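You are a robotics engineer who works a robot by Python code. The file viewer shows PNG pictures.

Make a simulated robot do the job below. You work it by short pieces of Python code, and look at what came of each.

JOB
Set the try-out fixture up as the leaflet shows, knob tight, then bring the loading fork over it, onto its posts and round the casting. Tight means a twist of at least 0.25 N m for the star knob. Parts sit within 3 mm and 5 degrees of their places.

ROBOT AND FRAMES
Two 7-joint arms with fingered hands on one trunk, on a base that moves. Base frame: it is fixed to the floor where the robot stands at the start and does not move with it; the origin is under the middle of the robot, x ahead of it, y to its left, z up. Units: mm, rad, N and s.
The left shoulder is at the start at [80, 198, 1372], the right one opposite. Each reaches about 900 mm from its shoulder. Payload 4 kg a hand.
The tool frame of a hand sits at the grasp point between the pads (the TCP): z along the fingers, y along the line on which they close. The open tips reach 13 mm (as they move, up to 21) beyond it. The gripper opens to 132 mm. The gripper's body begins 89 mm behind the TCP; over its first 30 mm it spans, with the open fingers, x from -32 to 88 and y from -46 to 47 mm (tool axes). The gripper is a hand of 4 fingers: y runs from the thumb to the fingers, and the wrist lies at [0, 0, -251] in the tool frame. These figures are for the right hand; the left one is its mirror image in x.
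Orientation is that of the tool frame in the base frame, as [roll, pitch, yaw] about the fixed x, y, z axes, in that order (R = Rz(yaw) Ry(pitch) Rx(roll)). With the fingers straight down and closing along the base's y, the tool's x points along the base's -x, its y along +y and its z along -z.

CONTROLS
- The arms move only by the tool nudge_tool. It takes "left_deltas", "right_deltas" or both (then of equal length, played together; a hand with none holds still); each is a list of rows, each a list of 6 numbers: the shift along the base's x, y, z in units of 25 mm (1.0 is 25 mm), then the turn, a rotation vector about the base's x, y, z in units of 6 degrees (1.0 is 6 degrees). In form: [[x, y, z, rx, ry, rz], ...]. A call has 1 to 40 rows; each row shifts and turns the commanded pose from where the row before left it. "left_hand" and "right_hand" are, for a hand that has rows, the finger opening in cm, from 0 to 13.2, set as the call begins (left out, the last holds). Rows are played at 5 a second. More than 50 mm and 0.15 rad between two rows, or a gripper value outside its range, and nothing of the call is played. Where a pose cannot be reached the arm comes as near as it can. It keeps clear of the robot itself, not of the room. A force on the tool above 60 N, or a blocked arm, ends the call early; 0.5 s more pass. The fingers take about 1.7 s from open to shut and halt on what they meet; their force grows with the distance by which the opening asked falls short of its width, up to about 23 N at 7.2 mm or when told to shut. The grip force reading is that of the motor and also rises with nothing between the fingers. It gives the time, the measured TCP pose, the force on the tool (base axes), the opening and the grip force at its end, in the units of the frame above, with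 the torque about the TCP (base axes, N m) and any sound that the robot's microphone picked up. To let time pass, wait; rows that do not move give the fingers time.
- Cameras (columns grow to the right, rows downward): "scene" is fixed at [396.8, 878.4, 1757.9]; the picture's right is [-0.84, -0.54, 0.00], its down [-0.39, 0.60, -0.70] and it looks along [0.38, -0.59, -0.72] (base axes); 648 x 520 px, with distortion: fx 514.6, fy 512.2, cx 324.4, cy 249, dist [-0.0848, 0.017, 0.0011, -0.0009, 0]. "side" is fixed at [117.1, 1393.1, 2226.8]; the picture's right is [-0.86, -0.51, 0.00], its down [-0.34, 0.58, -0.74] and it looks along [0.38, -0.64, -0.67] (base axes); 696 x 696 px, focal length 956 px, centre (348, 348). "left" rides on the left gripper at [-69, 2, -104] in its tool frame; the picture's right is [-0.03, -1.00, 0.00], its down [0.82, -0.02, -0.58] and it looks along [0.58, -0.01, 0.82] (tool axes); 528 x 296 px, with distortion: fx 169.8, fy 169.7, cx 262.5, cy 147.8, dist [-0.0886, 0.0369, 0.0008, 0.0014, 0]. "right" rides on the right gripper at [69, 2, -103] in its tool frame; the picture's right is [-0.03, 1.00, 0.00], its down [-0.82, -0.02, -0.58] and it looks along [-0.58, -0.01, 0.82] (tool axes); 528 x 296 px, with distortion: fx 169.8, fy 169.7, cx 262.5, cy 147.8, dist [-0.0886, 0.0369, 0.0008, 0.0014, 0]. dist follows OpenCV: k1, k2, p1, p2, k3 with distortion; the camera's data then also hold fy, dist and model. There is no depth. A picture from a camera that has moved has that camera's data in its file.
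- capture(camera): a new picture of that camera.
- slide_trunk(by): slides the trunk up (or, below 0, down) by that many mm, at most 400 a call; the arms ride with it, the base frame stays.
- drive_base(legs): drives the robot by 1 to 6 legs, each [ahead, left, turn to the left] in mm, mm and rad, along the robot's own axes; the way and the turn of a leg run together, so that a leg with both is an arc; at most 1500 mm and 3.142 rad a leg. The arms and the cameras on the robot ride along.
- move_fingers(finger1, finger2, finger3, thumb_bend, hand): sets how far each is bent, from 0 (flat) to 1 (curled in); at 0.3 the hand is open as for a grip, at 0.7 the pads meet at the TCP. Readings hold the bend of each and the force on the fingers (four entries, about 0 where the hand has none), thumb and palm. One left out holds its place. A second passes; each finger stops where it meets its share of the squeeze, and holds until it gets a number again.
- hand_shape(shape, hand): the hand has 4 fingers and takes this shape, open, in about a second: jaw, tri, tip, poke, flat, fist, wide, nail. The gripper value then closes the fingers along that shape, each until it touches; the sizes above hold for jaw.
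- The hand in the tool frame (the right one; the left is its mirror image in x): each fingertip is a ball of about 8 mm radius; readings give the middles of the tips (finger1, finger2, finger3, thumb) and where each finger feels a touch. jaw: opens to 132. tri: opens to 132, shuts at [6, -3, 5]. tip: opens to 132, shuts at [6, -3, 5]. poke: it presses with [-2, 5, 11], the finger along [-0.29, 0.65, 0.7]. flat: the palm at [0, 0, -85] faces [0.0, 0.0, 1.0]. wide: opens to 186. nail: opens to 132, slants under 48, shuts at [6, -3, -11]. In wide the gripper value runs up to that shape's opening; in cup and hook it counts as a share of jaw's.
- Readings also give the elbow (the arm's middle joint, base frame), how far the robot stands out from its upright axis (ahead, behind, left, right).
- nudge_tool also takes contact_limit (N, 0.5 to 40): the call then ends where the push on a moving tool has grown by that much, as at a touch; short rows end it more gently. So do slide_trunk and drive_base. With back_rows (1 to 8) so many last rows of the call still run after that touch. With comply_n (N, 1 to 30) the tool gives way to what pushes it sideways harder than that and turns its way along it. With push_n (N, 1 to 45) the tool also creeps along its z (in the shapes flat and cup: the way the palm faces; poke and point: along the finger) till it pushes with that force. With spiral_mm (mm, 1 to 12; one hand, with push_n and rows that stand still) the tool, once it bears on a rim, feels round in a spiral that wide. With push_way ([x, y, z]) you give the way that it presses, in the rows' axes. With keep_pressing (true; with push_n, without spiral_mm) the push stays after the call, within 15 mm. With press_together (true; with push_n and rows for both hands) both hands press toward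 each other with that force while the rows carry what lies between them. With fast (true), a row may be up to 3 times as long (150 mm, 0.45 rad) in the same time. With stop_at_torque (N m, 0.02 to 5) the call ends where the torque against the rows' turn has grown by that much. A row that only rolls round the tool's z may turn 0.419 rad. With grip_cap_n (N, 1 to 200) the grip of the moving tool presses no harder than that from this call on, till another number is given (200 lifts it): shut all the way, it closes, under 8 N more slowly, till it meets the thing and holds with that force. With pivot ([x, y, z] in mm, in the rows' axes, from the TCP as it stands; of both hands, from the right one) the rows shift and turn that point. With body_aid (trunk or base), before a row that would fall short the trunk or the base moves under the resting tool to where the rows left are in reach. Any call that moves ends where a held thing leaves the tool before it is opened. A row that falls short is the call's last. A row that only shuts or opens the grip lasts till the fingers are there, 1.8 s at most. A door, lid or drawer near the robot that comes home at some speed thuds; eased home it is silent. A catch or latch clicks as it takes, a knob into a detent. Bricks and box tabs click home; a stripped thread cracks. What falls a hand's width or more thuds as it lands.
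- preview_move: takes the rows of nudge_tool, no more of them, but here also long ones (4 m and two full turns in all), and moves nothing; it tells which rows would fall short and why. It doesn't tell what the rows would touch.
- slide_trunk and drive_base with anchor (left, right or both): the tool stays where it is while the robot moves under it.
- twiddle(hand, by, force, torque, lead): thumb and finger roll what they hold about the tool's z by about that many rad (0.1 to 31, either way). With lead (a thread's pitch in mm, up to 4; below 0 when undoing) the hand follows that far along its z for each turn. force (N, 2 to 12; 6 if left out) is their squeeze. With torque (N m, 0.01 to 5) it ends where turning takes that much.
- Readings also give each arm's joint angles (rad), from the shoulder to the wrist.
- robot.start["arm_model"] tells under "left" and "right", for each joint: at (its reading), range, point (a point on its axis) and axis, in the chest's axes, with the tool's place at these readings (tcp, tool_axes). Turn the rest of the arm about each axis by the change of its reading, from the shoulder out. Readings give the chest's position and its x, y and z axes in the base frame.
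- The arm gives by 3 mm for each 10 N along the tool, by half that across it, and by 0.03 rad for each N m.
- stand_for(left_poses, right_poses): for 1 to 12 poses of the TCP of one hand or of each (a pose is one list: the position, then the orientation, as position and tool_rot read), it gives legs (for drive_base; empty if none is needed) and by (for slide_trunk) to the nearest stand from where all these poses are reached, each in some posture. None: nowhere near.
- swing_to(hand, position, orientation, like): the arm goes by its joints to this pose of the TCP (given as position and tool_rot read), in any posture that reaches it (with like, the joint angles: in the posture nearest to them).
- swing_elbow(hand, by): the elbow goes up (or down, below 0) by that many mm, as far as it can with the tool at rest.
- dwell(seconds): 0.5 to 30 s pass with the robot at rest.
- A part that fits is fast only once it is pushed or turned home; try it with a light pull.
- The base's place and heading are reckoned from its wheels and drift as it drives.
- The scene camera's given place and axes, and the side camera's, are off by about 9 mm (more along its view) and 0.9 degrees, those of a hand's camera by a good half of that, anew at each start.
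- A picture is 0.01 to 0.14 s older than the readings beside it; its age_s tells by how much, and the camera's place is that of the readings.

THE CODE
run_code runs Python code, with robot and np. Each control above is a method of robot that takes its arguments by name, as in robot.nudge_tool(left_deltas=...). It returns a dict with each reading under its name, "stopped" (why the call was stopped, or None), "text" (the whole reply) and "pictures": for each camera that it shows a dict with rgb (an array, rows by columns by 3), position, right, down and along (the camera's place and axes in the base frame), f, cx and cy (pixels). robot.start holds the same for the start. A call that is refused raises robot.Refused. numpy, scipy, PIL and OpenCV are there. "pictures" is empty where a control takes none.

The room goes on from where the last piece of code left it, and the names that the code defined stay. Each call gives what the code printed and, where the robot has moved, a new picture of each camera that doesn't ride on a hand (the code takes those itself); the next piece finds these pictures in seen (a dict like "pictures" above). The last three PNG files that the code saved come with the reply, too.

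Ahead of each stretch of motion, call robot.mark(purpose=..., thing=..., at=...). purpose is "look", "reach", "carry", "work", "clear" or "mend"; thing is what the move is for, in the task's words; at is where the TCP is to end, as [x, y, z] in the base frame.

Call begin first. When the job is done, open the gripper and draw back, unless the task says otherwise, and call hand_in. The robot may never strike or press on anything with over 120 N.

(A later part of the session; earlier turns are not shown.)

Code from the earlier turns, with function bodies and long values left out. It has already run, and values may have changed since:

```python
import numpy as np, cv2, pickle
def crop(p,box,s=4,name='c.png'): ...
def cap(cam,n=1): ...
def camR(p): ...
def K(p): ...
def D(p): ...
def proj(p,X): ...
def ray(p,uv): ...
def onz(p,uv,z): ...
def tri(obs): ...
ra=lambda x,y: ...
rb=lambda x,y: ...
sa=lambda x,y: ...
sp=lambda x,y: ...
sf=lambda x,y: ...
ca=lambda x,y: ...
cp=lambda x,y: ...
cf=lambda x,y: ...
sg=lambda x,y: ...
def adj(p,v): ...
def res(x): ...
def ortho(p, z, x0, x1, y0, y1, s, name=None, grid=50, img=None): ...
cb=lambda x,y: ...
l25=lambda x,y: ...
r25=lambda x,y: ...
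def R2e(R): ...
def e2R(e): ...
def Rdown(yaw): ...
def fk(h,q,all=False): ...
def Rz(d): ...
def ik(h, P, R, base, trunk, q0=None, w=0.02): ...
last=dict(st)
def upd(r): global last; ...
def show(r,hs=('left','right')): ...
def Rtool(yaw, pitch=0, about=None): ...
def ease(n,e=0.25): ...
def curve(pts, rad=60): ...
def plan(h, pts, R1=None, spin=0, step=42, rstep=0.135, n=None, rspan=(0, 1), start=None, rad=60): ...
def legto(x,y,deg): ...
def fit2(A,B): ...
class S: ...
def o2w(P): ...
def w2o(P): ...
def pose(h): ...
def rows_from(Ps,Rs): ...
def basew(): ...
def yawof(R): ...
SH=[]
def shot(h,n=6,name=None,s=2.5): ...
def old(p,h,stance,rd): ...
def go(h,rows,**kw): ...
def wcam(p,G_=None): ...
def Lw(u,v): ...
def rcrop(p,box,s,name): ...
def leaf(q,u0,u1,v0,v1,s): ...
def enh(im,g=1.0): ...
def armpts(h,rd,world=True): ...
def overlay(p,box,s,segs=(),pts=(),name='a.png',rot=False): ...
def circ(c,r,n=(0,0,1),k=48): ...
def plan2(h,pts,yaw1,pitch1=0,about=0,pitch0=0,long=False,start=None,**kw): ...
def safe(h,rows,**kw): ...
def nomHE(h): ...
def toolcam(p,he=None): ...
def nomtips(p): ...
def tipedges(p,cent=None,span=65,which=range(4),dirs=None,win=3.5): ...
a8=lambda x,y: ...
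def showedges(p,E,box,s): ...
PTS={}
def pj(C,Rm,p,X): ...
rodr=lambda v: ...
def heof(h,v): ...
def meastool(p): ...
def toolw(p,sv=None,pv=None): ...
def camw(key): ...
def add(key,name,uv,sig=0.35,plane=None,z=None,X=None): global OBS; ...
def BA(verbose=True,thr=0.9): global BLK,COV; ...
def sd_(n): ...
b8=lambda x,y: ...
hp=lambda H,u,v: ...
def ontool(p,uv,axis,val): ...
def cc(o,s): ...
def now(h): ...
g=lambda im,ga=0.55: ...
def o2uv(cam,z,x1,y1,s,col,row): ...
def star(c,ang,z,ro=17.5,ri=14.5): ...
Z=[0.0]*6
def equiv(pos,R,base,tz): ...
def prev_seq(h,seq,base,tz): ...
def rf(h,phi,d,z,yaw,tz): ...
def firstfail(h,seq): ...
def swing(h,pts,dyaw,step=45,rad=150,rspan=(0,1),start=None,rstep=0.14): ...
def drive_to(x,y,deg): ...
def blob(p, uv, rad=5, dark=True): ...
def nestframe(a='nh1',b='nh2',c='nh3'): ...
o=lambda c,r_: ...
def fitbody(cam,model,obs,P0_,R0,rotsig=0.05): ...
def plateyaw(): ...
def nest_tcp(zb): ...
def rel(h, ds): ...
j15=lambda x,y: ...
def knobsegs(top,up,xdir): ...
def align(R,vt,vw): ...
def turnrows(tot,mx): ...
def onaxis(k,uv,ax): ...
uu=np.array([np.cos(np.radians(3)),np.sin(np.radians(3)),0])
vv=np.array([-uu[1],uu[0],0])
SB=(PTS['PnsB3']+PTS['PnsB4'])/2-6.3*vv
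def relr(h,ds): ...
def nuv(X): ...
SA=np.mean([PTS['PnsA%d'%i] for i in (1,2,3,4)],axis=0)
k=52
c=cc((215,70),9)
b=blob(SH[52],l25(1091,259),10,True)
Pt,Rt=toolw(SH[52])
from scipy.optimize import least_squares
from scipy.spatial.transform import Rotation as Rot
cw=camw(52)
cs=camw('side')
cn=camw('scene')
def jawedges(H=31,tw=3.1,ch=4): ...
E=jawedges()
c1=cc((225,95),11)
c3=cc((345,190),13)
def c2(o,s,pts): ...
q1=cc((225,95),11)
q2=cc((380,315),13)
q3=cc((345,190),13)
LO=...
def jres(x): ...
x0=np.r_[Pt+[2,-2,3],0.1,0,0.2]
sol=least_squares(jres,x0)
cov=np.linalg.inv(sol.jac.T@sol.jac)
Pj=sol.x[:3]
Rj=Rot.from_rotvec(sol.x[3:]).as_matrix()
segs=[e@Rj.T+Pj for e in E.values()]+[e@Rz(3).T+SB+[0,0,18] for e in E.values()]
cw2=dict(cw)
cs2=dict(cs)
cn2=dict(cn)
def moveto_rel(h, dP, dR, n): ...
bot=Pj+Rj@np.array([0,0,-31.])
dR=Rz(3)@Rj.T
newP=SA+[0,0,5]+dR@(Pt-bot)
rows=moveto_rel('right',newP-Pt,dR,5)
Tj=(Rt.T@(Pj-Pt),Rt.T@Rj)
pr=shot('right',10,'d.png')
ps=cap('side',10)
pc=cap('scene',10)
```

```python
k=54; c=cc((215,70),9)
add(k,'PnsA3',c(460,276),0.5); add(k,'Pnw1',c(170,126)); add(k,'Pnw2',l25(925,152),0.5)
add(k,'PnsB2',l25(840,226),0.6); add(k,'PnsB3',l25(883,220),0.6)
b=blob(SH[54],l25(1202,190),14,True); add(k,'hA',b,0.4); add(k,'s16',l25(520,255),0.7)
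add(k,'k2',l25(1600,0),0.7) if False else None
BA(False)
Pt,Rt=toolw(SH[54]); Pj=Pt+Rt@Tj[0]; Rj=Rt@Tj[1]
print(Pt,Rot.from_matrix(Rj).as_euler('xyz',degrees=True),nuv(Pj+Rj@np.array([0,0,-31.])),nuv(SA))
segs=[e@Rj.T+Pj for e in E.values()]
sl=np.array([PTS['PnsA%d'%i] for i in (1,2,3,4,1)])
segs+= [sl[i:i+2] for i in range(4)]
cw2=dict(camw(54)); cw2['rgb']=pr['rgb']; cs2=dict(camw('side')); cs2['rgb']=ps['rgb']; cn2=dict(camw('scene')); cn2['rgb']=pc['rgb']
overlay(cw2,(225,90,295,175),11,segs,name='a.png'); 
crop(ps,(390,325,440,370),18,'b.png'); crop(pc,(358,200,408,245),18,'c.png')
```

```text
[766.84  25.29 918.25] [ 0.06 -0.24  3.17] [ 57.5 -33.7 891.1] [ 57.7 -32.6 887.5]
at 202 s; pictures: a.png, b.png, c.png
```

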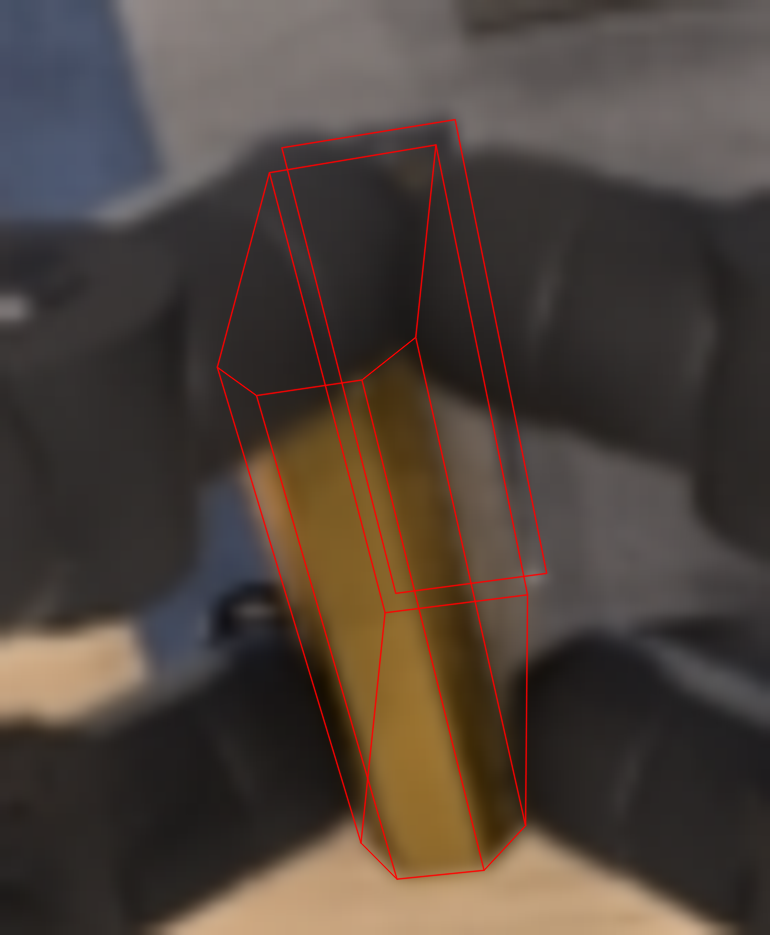

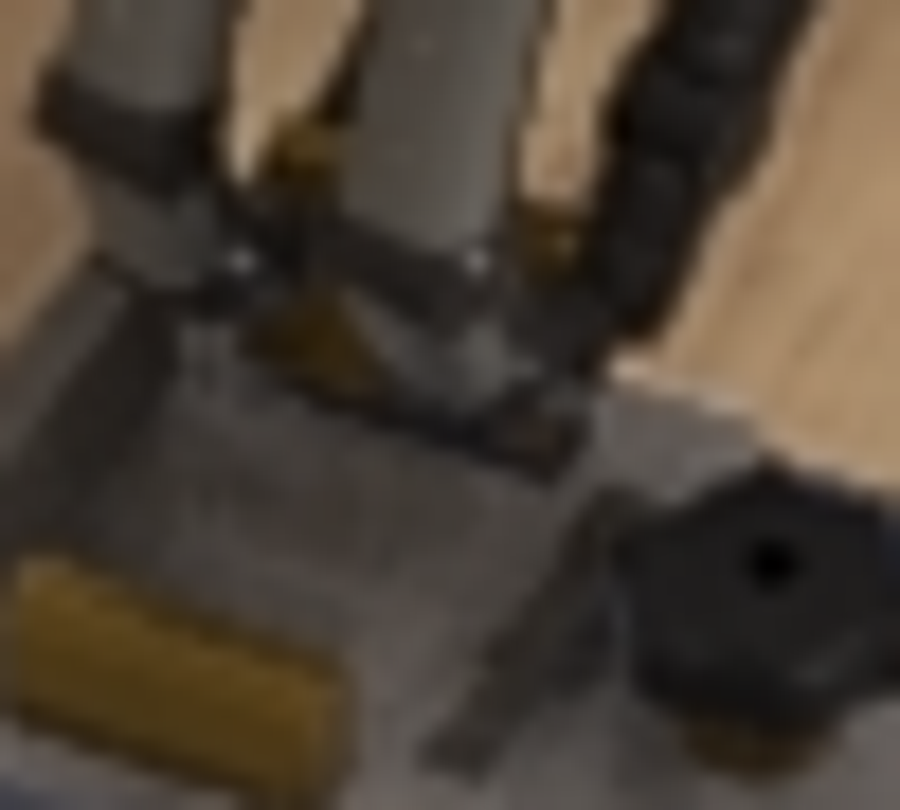

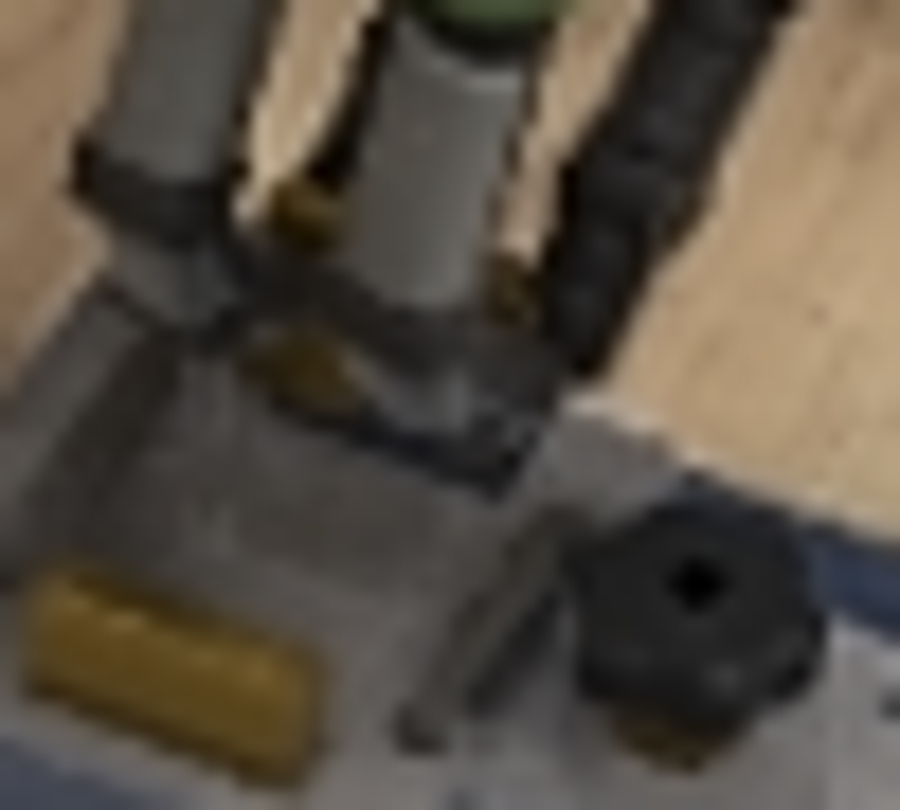

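```python
d=1.1*vv+0.0*uu
r=go('right',relr('right',[[d[0],d[1],0],[0,0,-1.5],[0,0,-2.5]]+[[0,0,-3]]*5),contact_limit=8)
pr=shot('right',8,'d.png')
crop(pr,(215,70,315,170),9,'a.png')
print(last['right_finger forces'],last['right_fingertips'],last['right_touch'])
```

```text
stopped: stopped in row 6 (right hand): the force on the tool changed by as much as was asked; the commanded pose now lies on the row's line, as far along as the tool got | clock 204.1
right pos [734.5  43.4 914.6] rot [-177.73    3.95  174.81] F [0.9, 0.8, 0.1] T [0.0, -0.04, 0.04] w 7.7 g 11.9
   q [0.18, -0.138, 0.176, 1.892, 2.086, 2.482, 1.546] elbow [527.8, -178.0, 1093.7]
base [303.3, -167.5, 1.061] chest [304.8, -163.3, 1424.2]
TEXT: right joints allow a turn about the tool's z of: [1.396, -4.712] | stopped in row 6 (right hand): the force on the tool changed by as much as was asked; the commanded pose now lies on the row's line, as far along as the tool got
world [768.48  26.19 914.6 ] yaw -6.62 z-axis [0.0639, -0.0473, -0.9968]
shot 55
[0.0, 11.5, 12.9, 0.0, 9.3, 0.0] [[17.8, 5.0, 2.8], [-17.0, 11.8, 4.7], [-17.8, -10.5, 4.9], [18.8, -6.6, 3.1]] [None, [-19.0, 7.7, 5.7], [-16.4, -5.6, 5.1], [16.7, -3.9, 2.9]]
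at 204 s; pictures: scene, side, d.png, a.png
```

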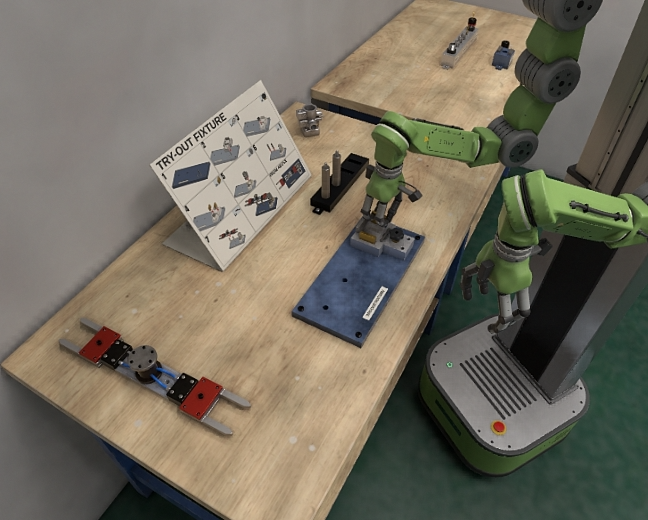

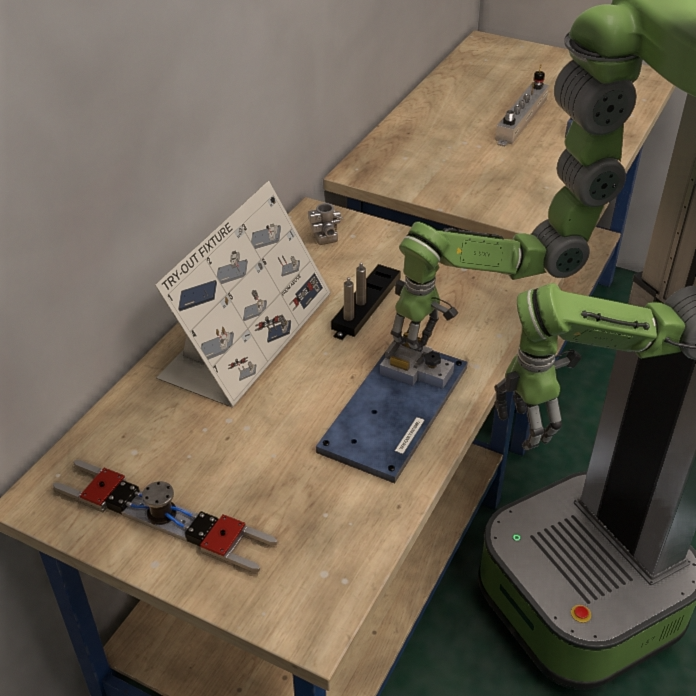

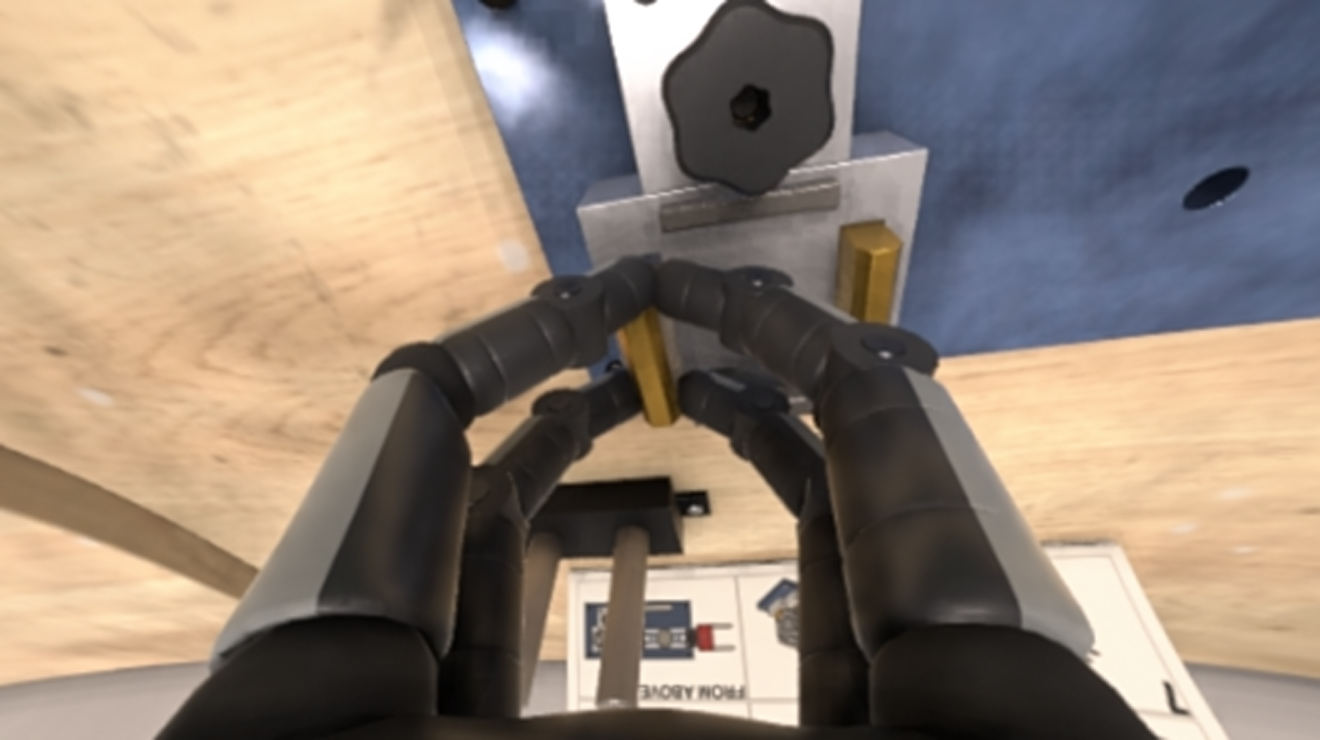

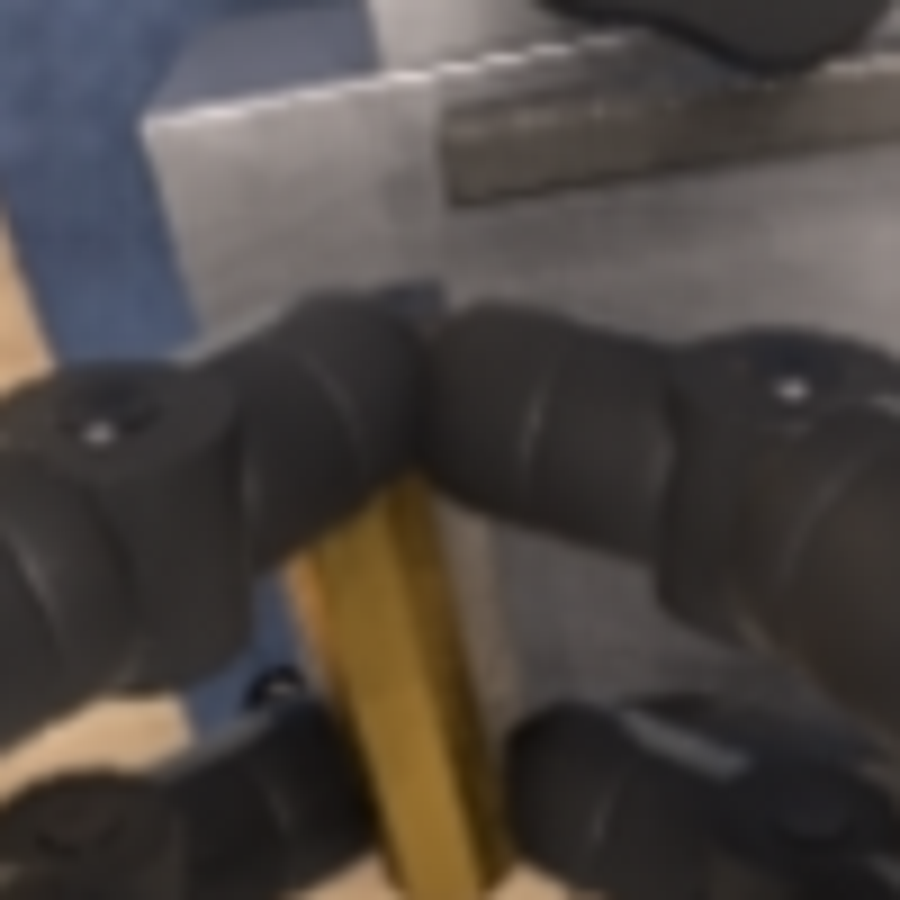

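```python
k=55; c=cc((215,70),9)
add(k,'PnsA3',c(442,283),0.5); add(k,'Pnw1',c(143,124)); add(k,'Pnw2',l25(928,149),0.5)
add(k,'PnsB2',l25(840,226),0.6); add(k,'PnsB3',l25(885,220),0.6)
b=blob(SH[55],l25(1216,188),14,True); add(k,'hA',b,0.4); add(k,'s16',l25(513,257),0.7)
BA(False)
Pt,Rt=toolw(SH[55]); Pj=Pt+Rt@Tj[0]; Rj=Rt@Tj[1]
print(Pt,Rot.from_matrix(Rj).as_euler('xyz',degrees=True),nuv(Pj+Rj@np.array([0,0,-31.])),nuv(SA))
pr=shot('right',14); ps=cap('side',12); pc=cap('scene',12)
segs=[e@Rj.T+Pj for e in E.values()]
cw2=dict(camw(55)); cw2['rgb']=g(pr['rgb'],0.6) if False else pr['rgb']
im=np.asarray(pr['rgb']).astype(float)
p3=dict(pr); p3['rgb']=np.clip((im-im.mean(2,keepdims=True))*2.5+im.mean(2,keepdims=True)*1.5,0,255).astype(np.uint8)
crop(p3,(225,90,295,178),11,'a.png')
p3=dict(ps); im=np.asarray(ps['rgb']).astype(float); p3['rgb']=np.clip((im-im.mean(2,keepdims=True))*3+im.mean(2,keepdims=True)*1.8,0,255).astype(np.uint8)
crop(p3,(390,325,440,370),18,'b.png')
cw2['rgb']=pr['rgb']; overlay(cw2,(225,90,295,178),11,segs+[sl[i:i+2] for i in range(4)],name='c.png')
```

```text
[768.54  26.42 914.25] [ 0.08 -0.31  3.24] [ 59.3 -32.7 887.1] [ 57.7 -32.6 887.5]
shot 56
at 204 s; pictures: a.png, b.png, c.png
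```

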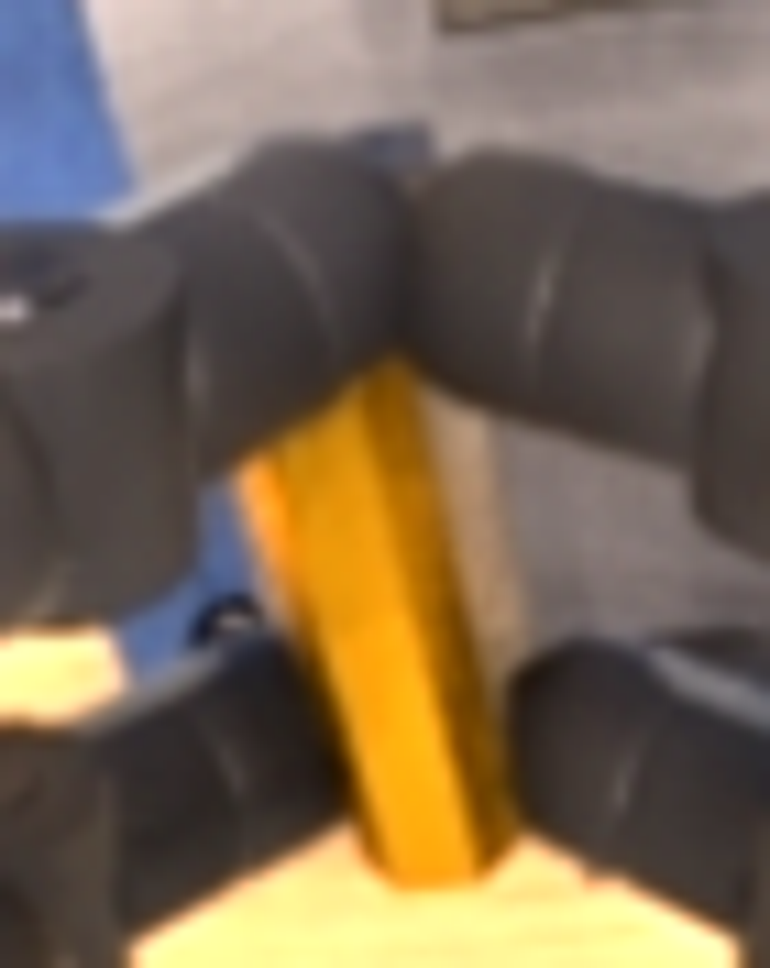

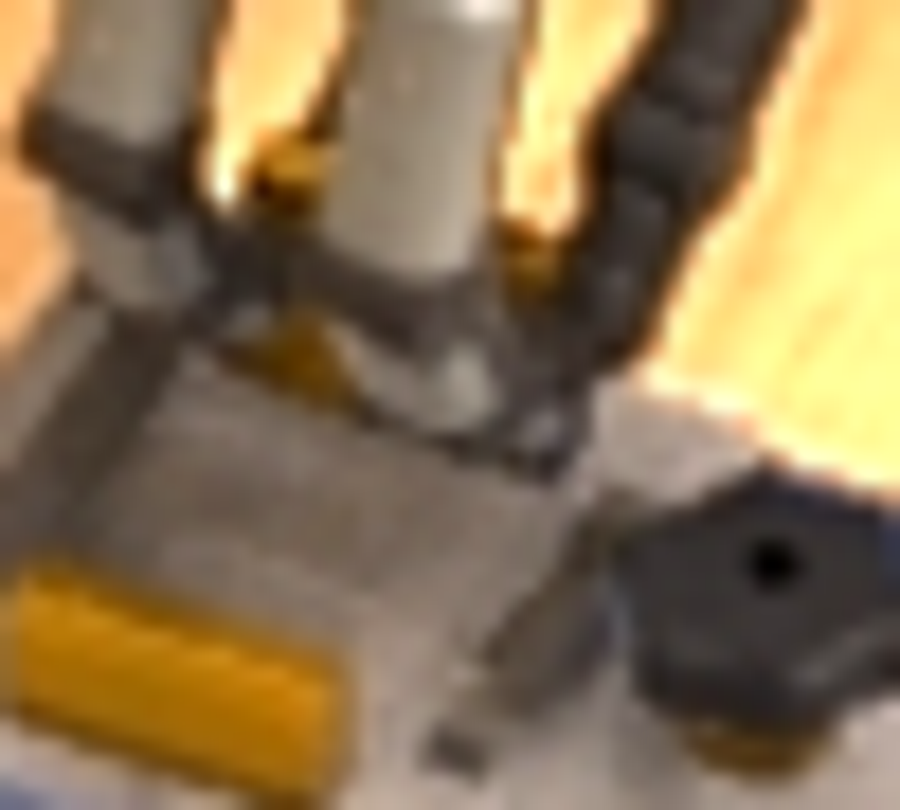

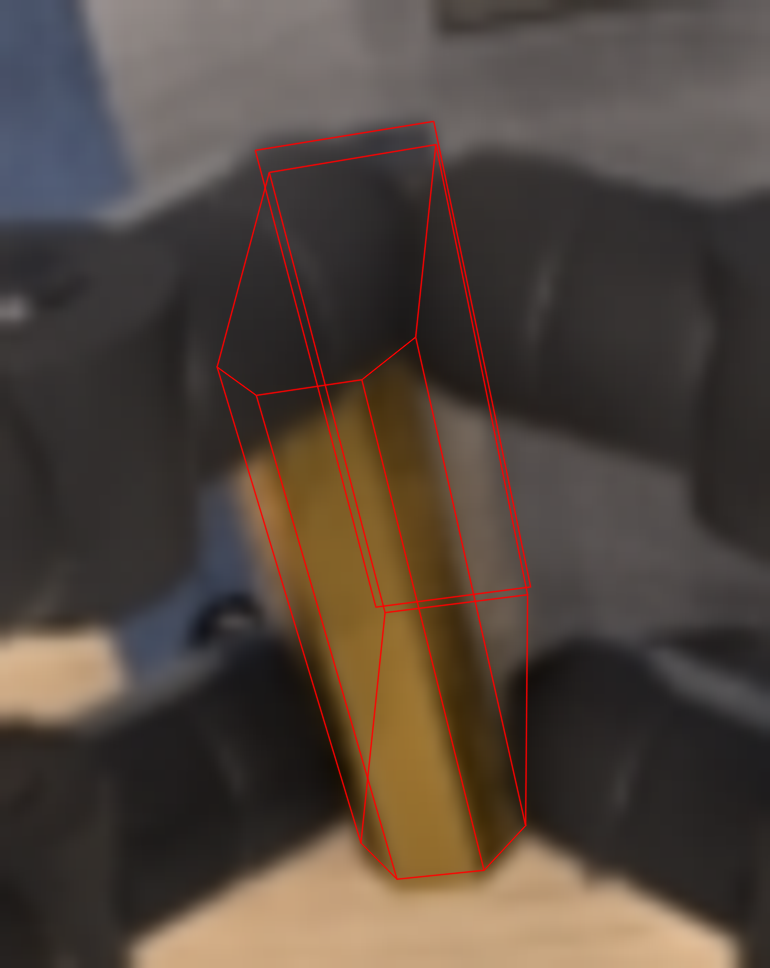

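```python
d=-2.5*uu
r=go('right',relr('right',[[d[0]*.6,d[1]*.6,0.3],[d[0]*.4,d[1]*.4,0],[0,0,0],[0,0,-1.5],[0,0,-2.5]]+[[0,0,-3]]*4),contact_limit=8)
pr=shot('right',8,'d.png')
crop(pr,(215,70,315,180),9,'a.png')
print(last['right_finger forces'],last['right_fingertips'],last['right_touch'])
```

```text
stopped: stopped in row 7 (right hand): the force on the tool changed by as much as was asked; the commanded pose now lies on the row's line, as far along as the tool got | clock 205.9
right pos [730.4  42.1 911.9] rot [-177.67    3.84  174.81] F [-1.8, -0.1, -1.0] T [0.02, 0.08, -0.06] w 7.5 g 12.3
   q [0.173, -0.143, 0.171, 1.895, 2.091, 2.475, 1.559] elbow [523.6, -178.5, 1091.0]
base [303.3, -167.5, 1.061] chest [305.1, -163.0, 1424.2]
TEXT: right joints allow a turn about the tool's z of: [1.396, -4.712] | stopped in row 7 (right hand): the force on the tool changed by as much as was asked; the commanded pose now lies on the row's line, as far along as the tool got
world [764.48  24.9  911.9 ] yaw -6.62 z-axis [0.0618, -0.048, -0.9969]
shot 57
[0.1, 10.6, 12.6, 0.0, 0.1, 0.0] [[17.8, 5.0, 2.8], [-17.0, 11.8, 4.7], [-17.8, -10.5, 4.9], [18.8, -6.6, 3.1]] [None, [-17.7, 5.7, 4.9], [-16.7, -6.0, 5.2], None]
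at 206 s; pictures: scene, side, d.png, a.png
```

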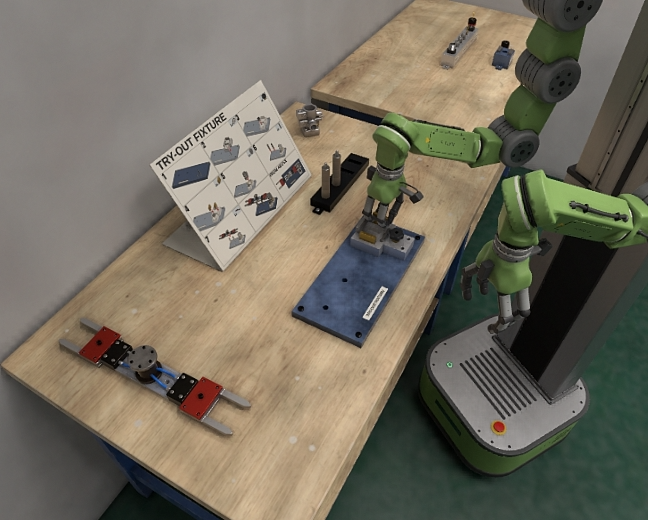

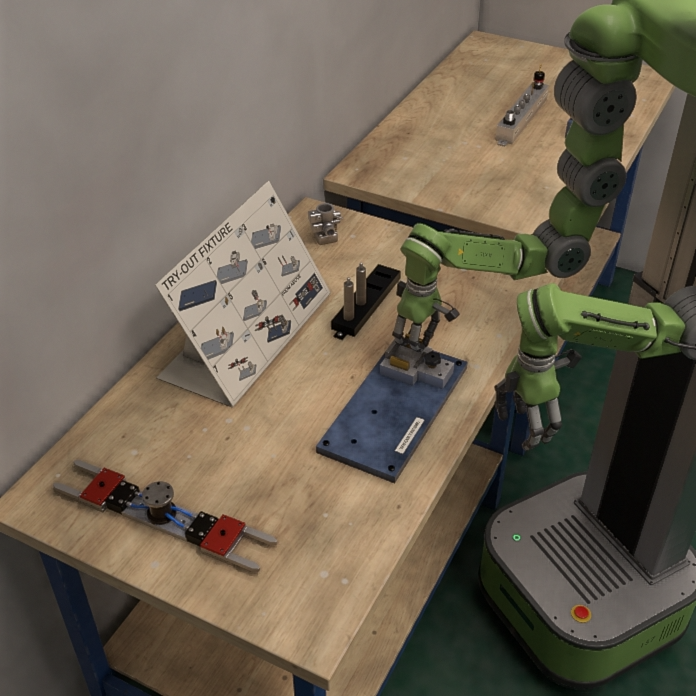

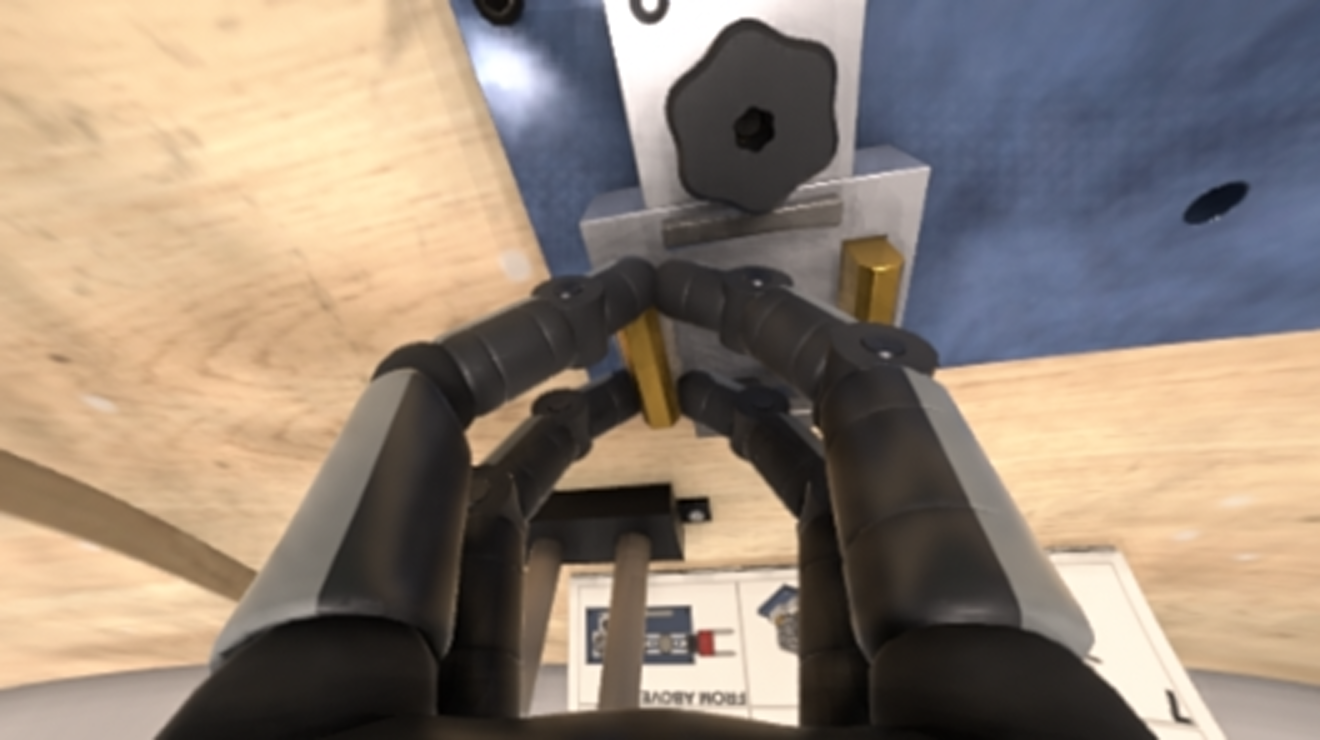

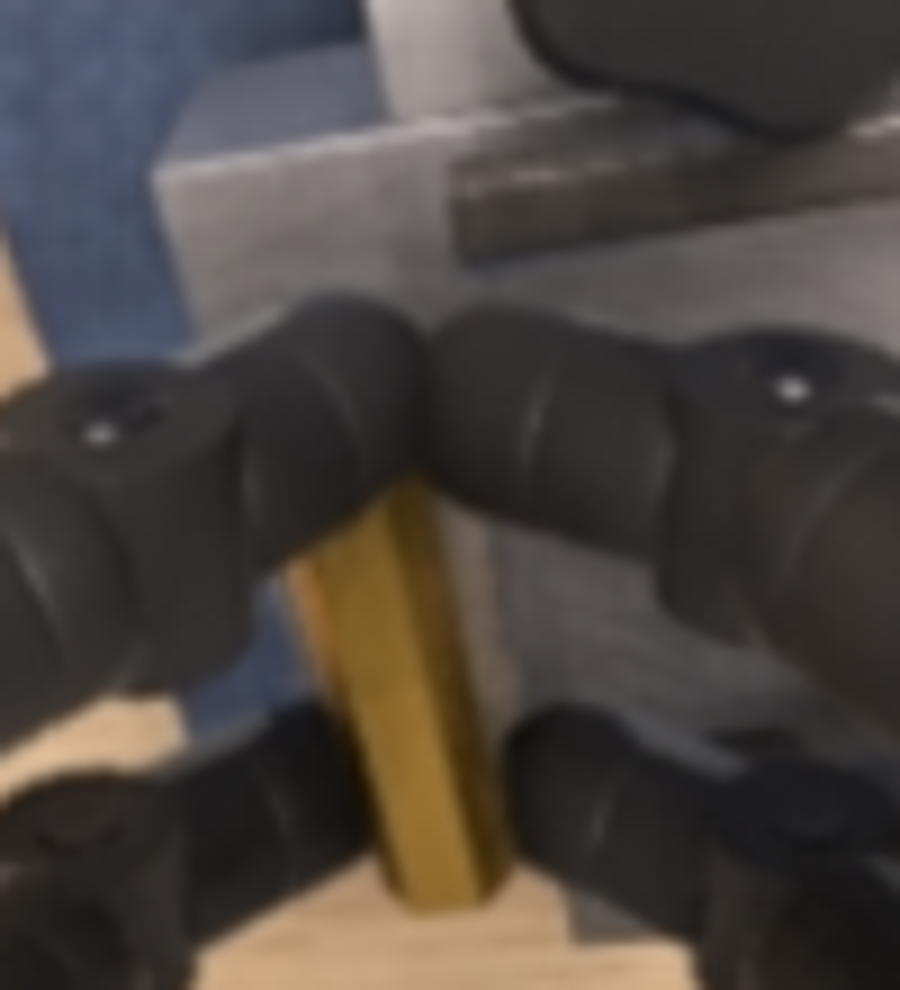

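```python
k=57; c=cc((215,70),9)
add(k,'Pnw1',c(153,173)); add(k,'Pnw2',l25(931,167),0.5)
add(k,'PnsB2',l25(842,241),0.6); add(k,'PnsB3',l25(888,235),0.6)
b=blob(SH[57],l25(1216,202),14,True); add(k,'hA',b,0.4); add(k,'s16',l25(515,265),0.7)
BA(False)
Pt,Rt=toolw(SH[57]); Pj=Pt+Rt@Tj[0]; Rj=Rt@Tj[1]
print(Pt,Rot.from_matrix(Rj).as_euler('xyz',degrees=True),nuv(Pj+Rj@np.array([0,0,-31.])),nuv(SA))
ps=cap('side',12); pc=cap('scene',12)
def sat(p,a=3,b=1.8):
    q=dict(p); im=np.asarray(p['rgb']).astype(float); q['rgb']=np.clip((im-im.mean(2,keepdims=True))*a+im.mean(2,keepdims=True)*b,0,255).astype(np.uint8); return q
crop(sat(ps),(390,325,440,370),18,'b.png'); crop(sat(pc,2,1.5),(358,200,408,245),18,'a.png')
segs=[e@Rj.T+Pj for e in E.values()]
cw2=dict(camw(57)); cw2['rgb']=pr['rgb']; overlay(cw2,(225,90,295,178),11,segs+[sl[i:i+2] for i in range(4)],name='c.png')
```

```text
[764.96  25.96 912.15] [ 0.03 -0.16  3.23] [ 55.6 -33.  885. ] [ 57.7 -32.6 887.5]
at 206 s; pictures: b.png, a.png, c.png
```

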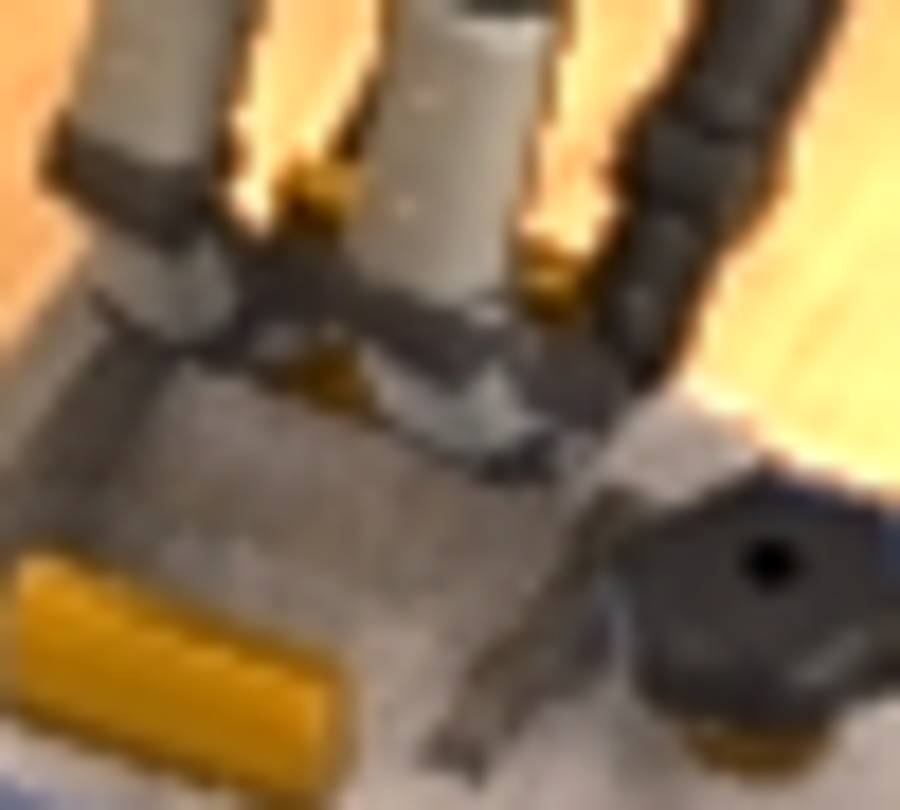

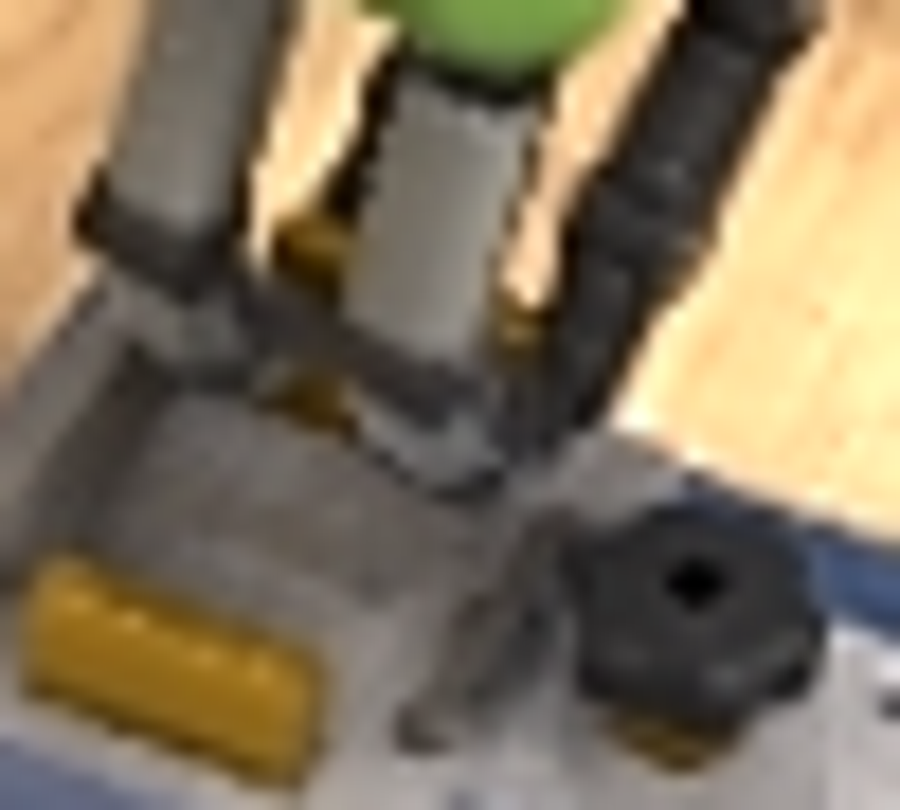

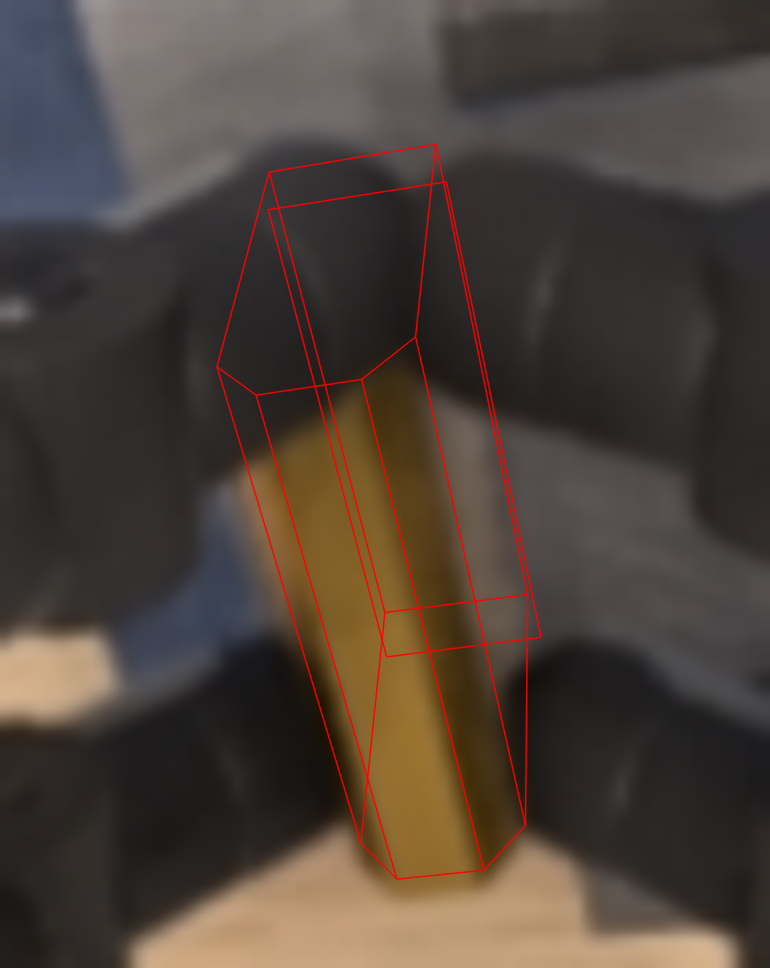

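```python
r=go('right',[Z]*9,push_n=8,push_way=[0,0,-1])
pr=shot('right',8,'d.png')
crop(pr,(215,70,315,180),9,'a.png')
print(last['right_finger forces'],last['right_fingertips'],last['right_touch'])
```

```text
stopped: None | clock 207.9
right pos [731.4  42.3 901.4] rot [-177.73    3.72  174.47] F [1.3, 1.0, 5.3] T [0.01, 0.18, -0.14] w 8.2 g 12.3
   q [0.176, -0.131, 0.141, 1.88, 2.143, 2.412, 1.609] elbow [525.4, -179.4, 1089.6]
base [303.3, -167.5, 1.061] chest [304.0, -163.3, 1425.2]
TEXT: right joints allow a turn about the tool's z of: [1.396, -4.712]
world [765.54  25.07 901.4 ] yaw -6.97 z-axis [0.0596, -0.0472, -0.9971]
shot 58
[0.0, 10.2, 12.8, 0.0, 11.1, 0.0] [[17.8, 5.2, 1.7], [-17.0, 11.8, 4.7], [-17.8, -10.5, 4.9], [18.8, -6.6, 3.1]] [None, [-18.9, 6.7, 5.1], [-17.1, -6.4, 5.4], [17.2, -3.4, 2.8]]
at 208 s; pictures: scene, side, d.png, a.png
```

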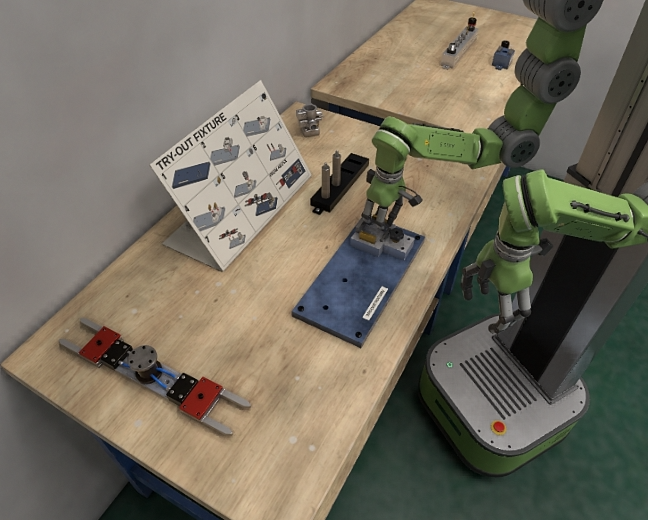

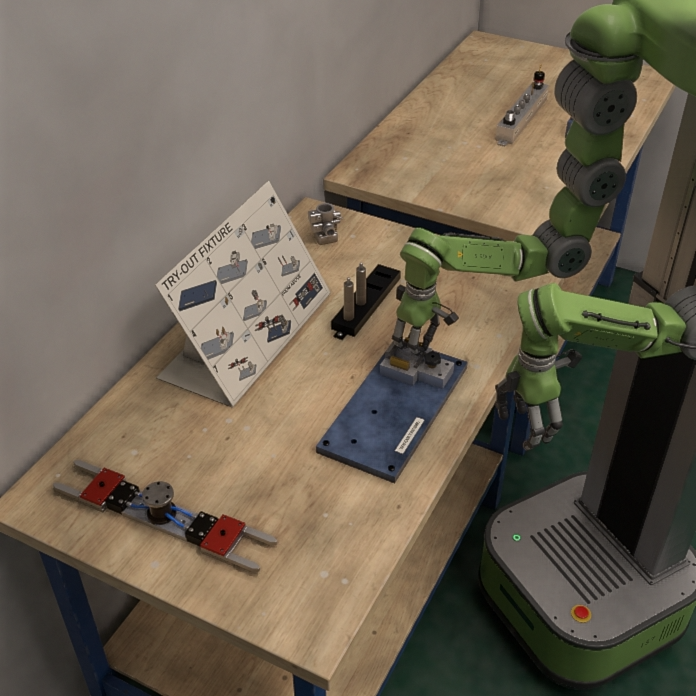

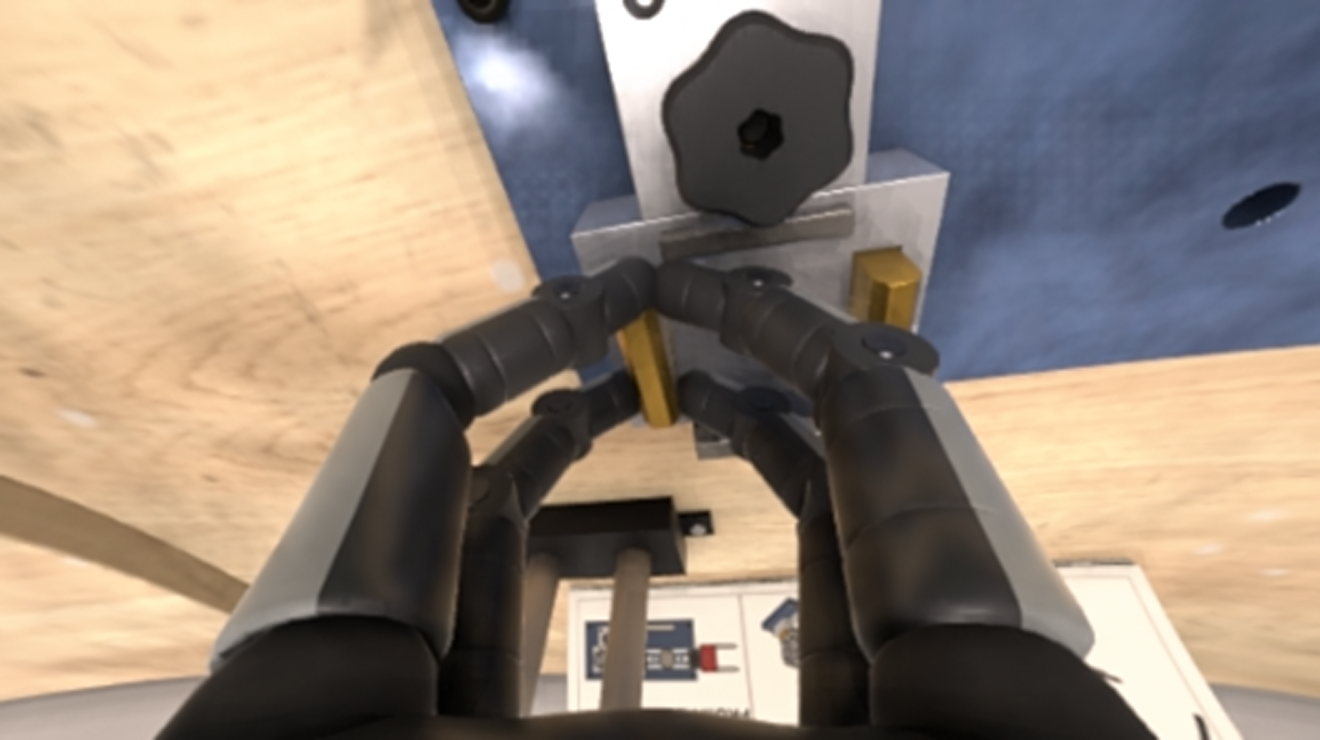

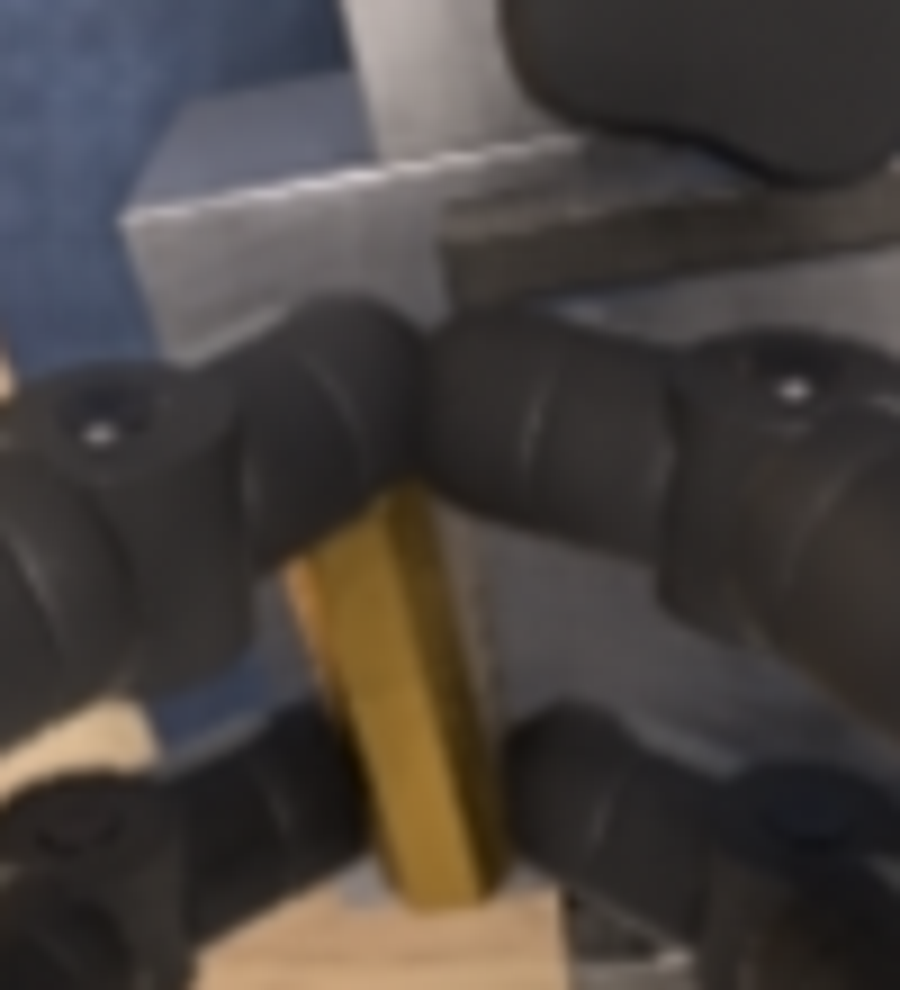

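```python
ps=cap('side',16); pc=cap('scene',16)
crop(g(ps,0.8) if False else ps,(298,195,352,250),16,'a.png'); crop(pc,(285,95,335,145),17,'b.png')
crop(SH[49],(400,155,528,296),7,'c.png')
```

```text
at 208 s; pictures: a.png, b.png, c.png
```

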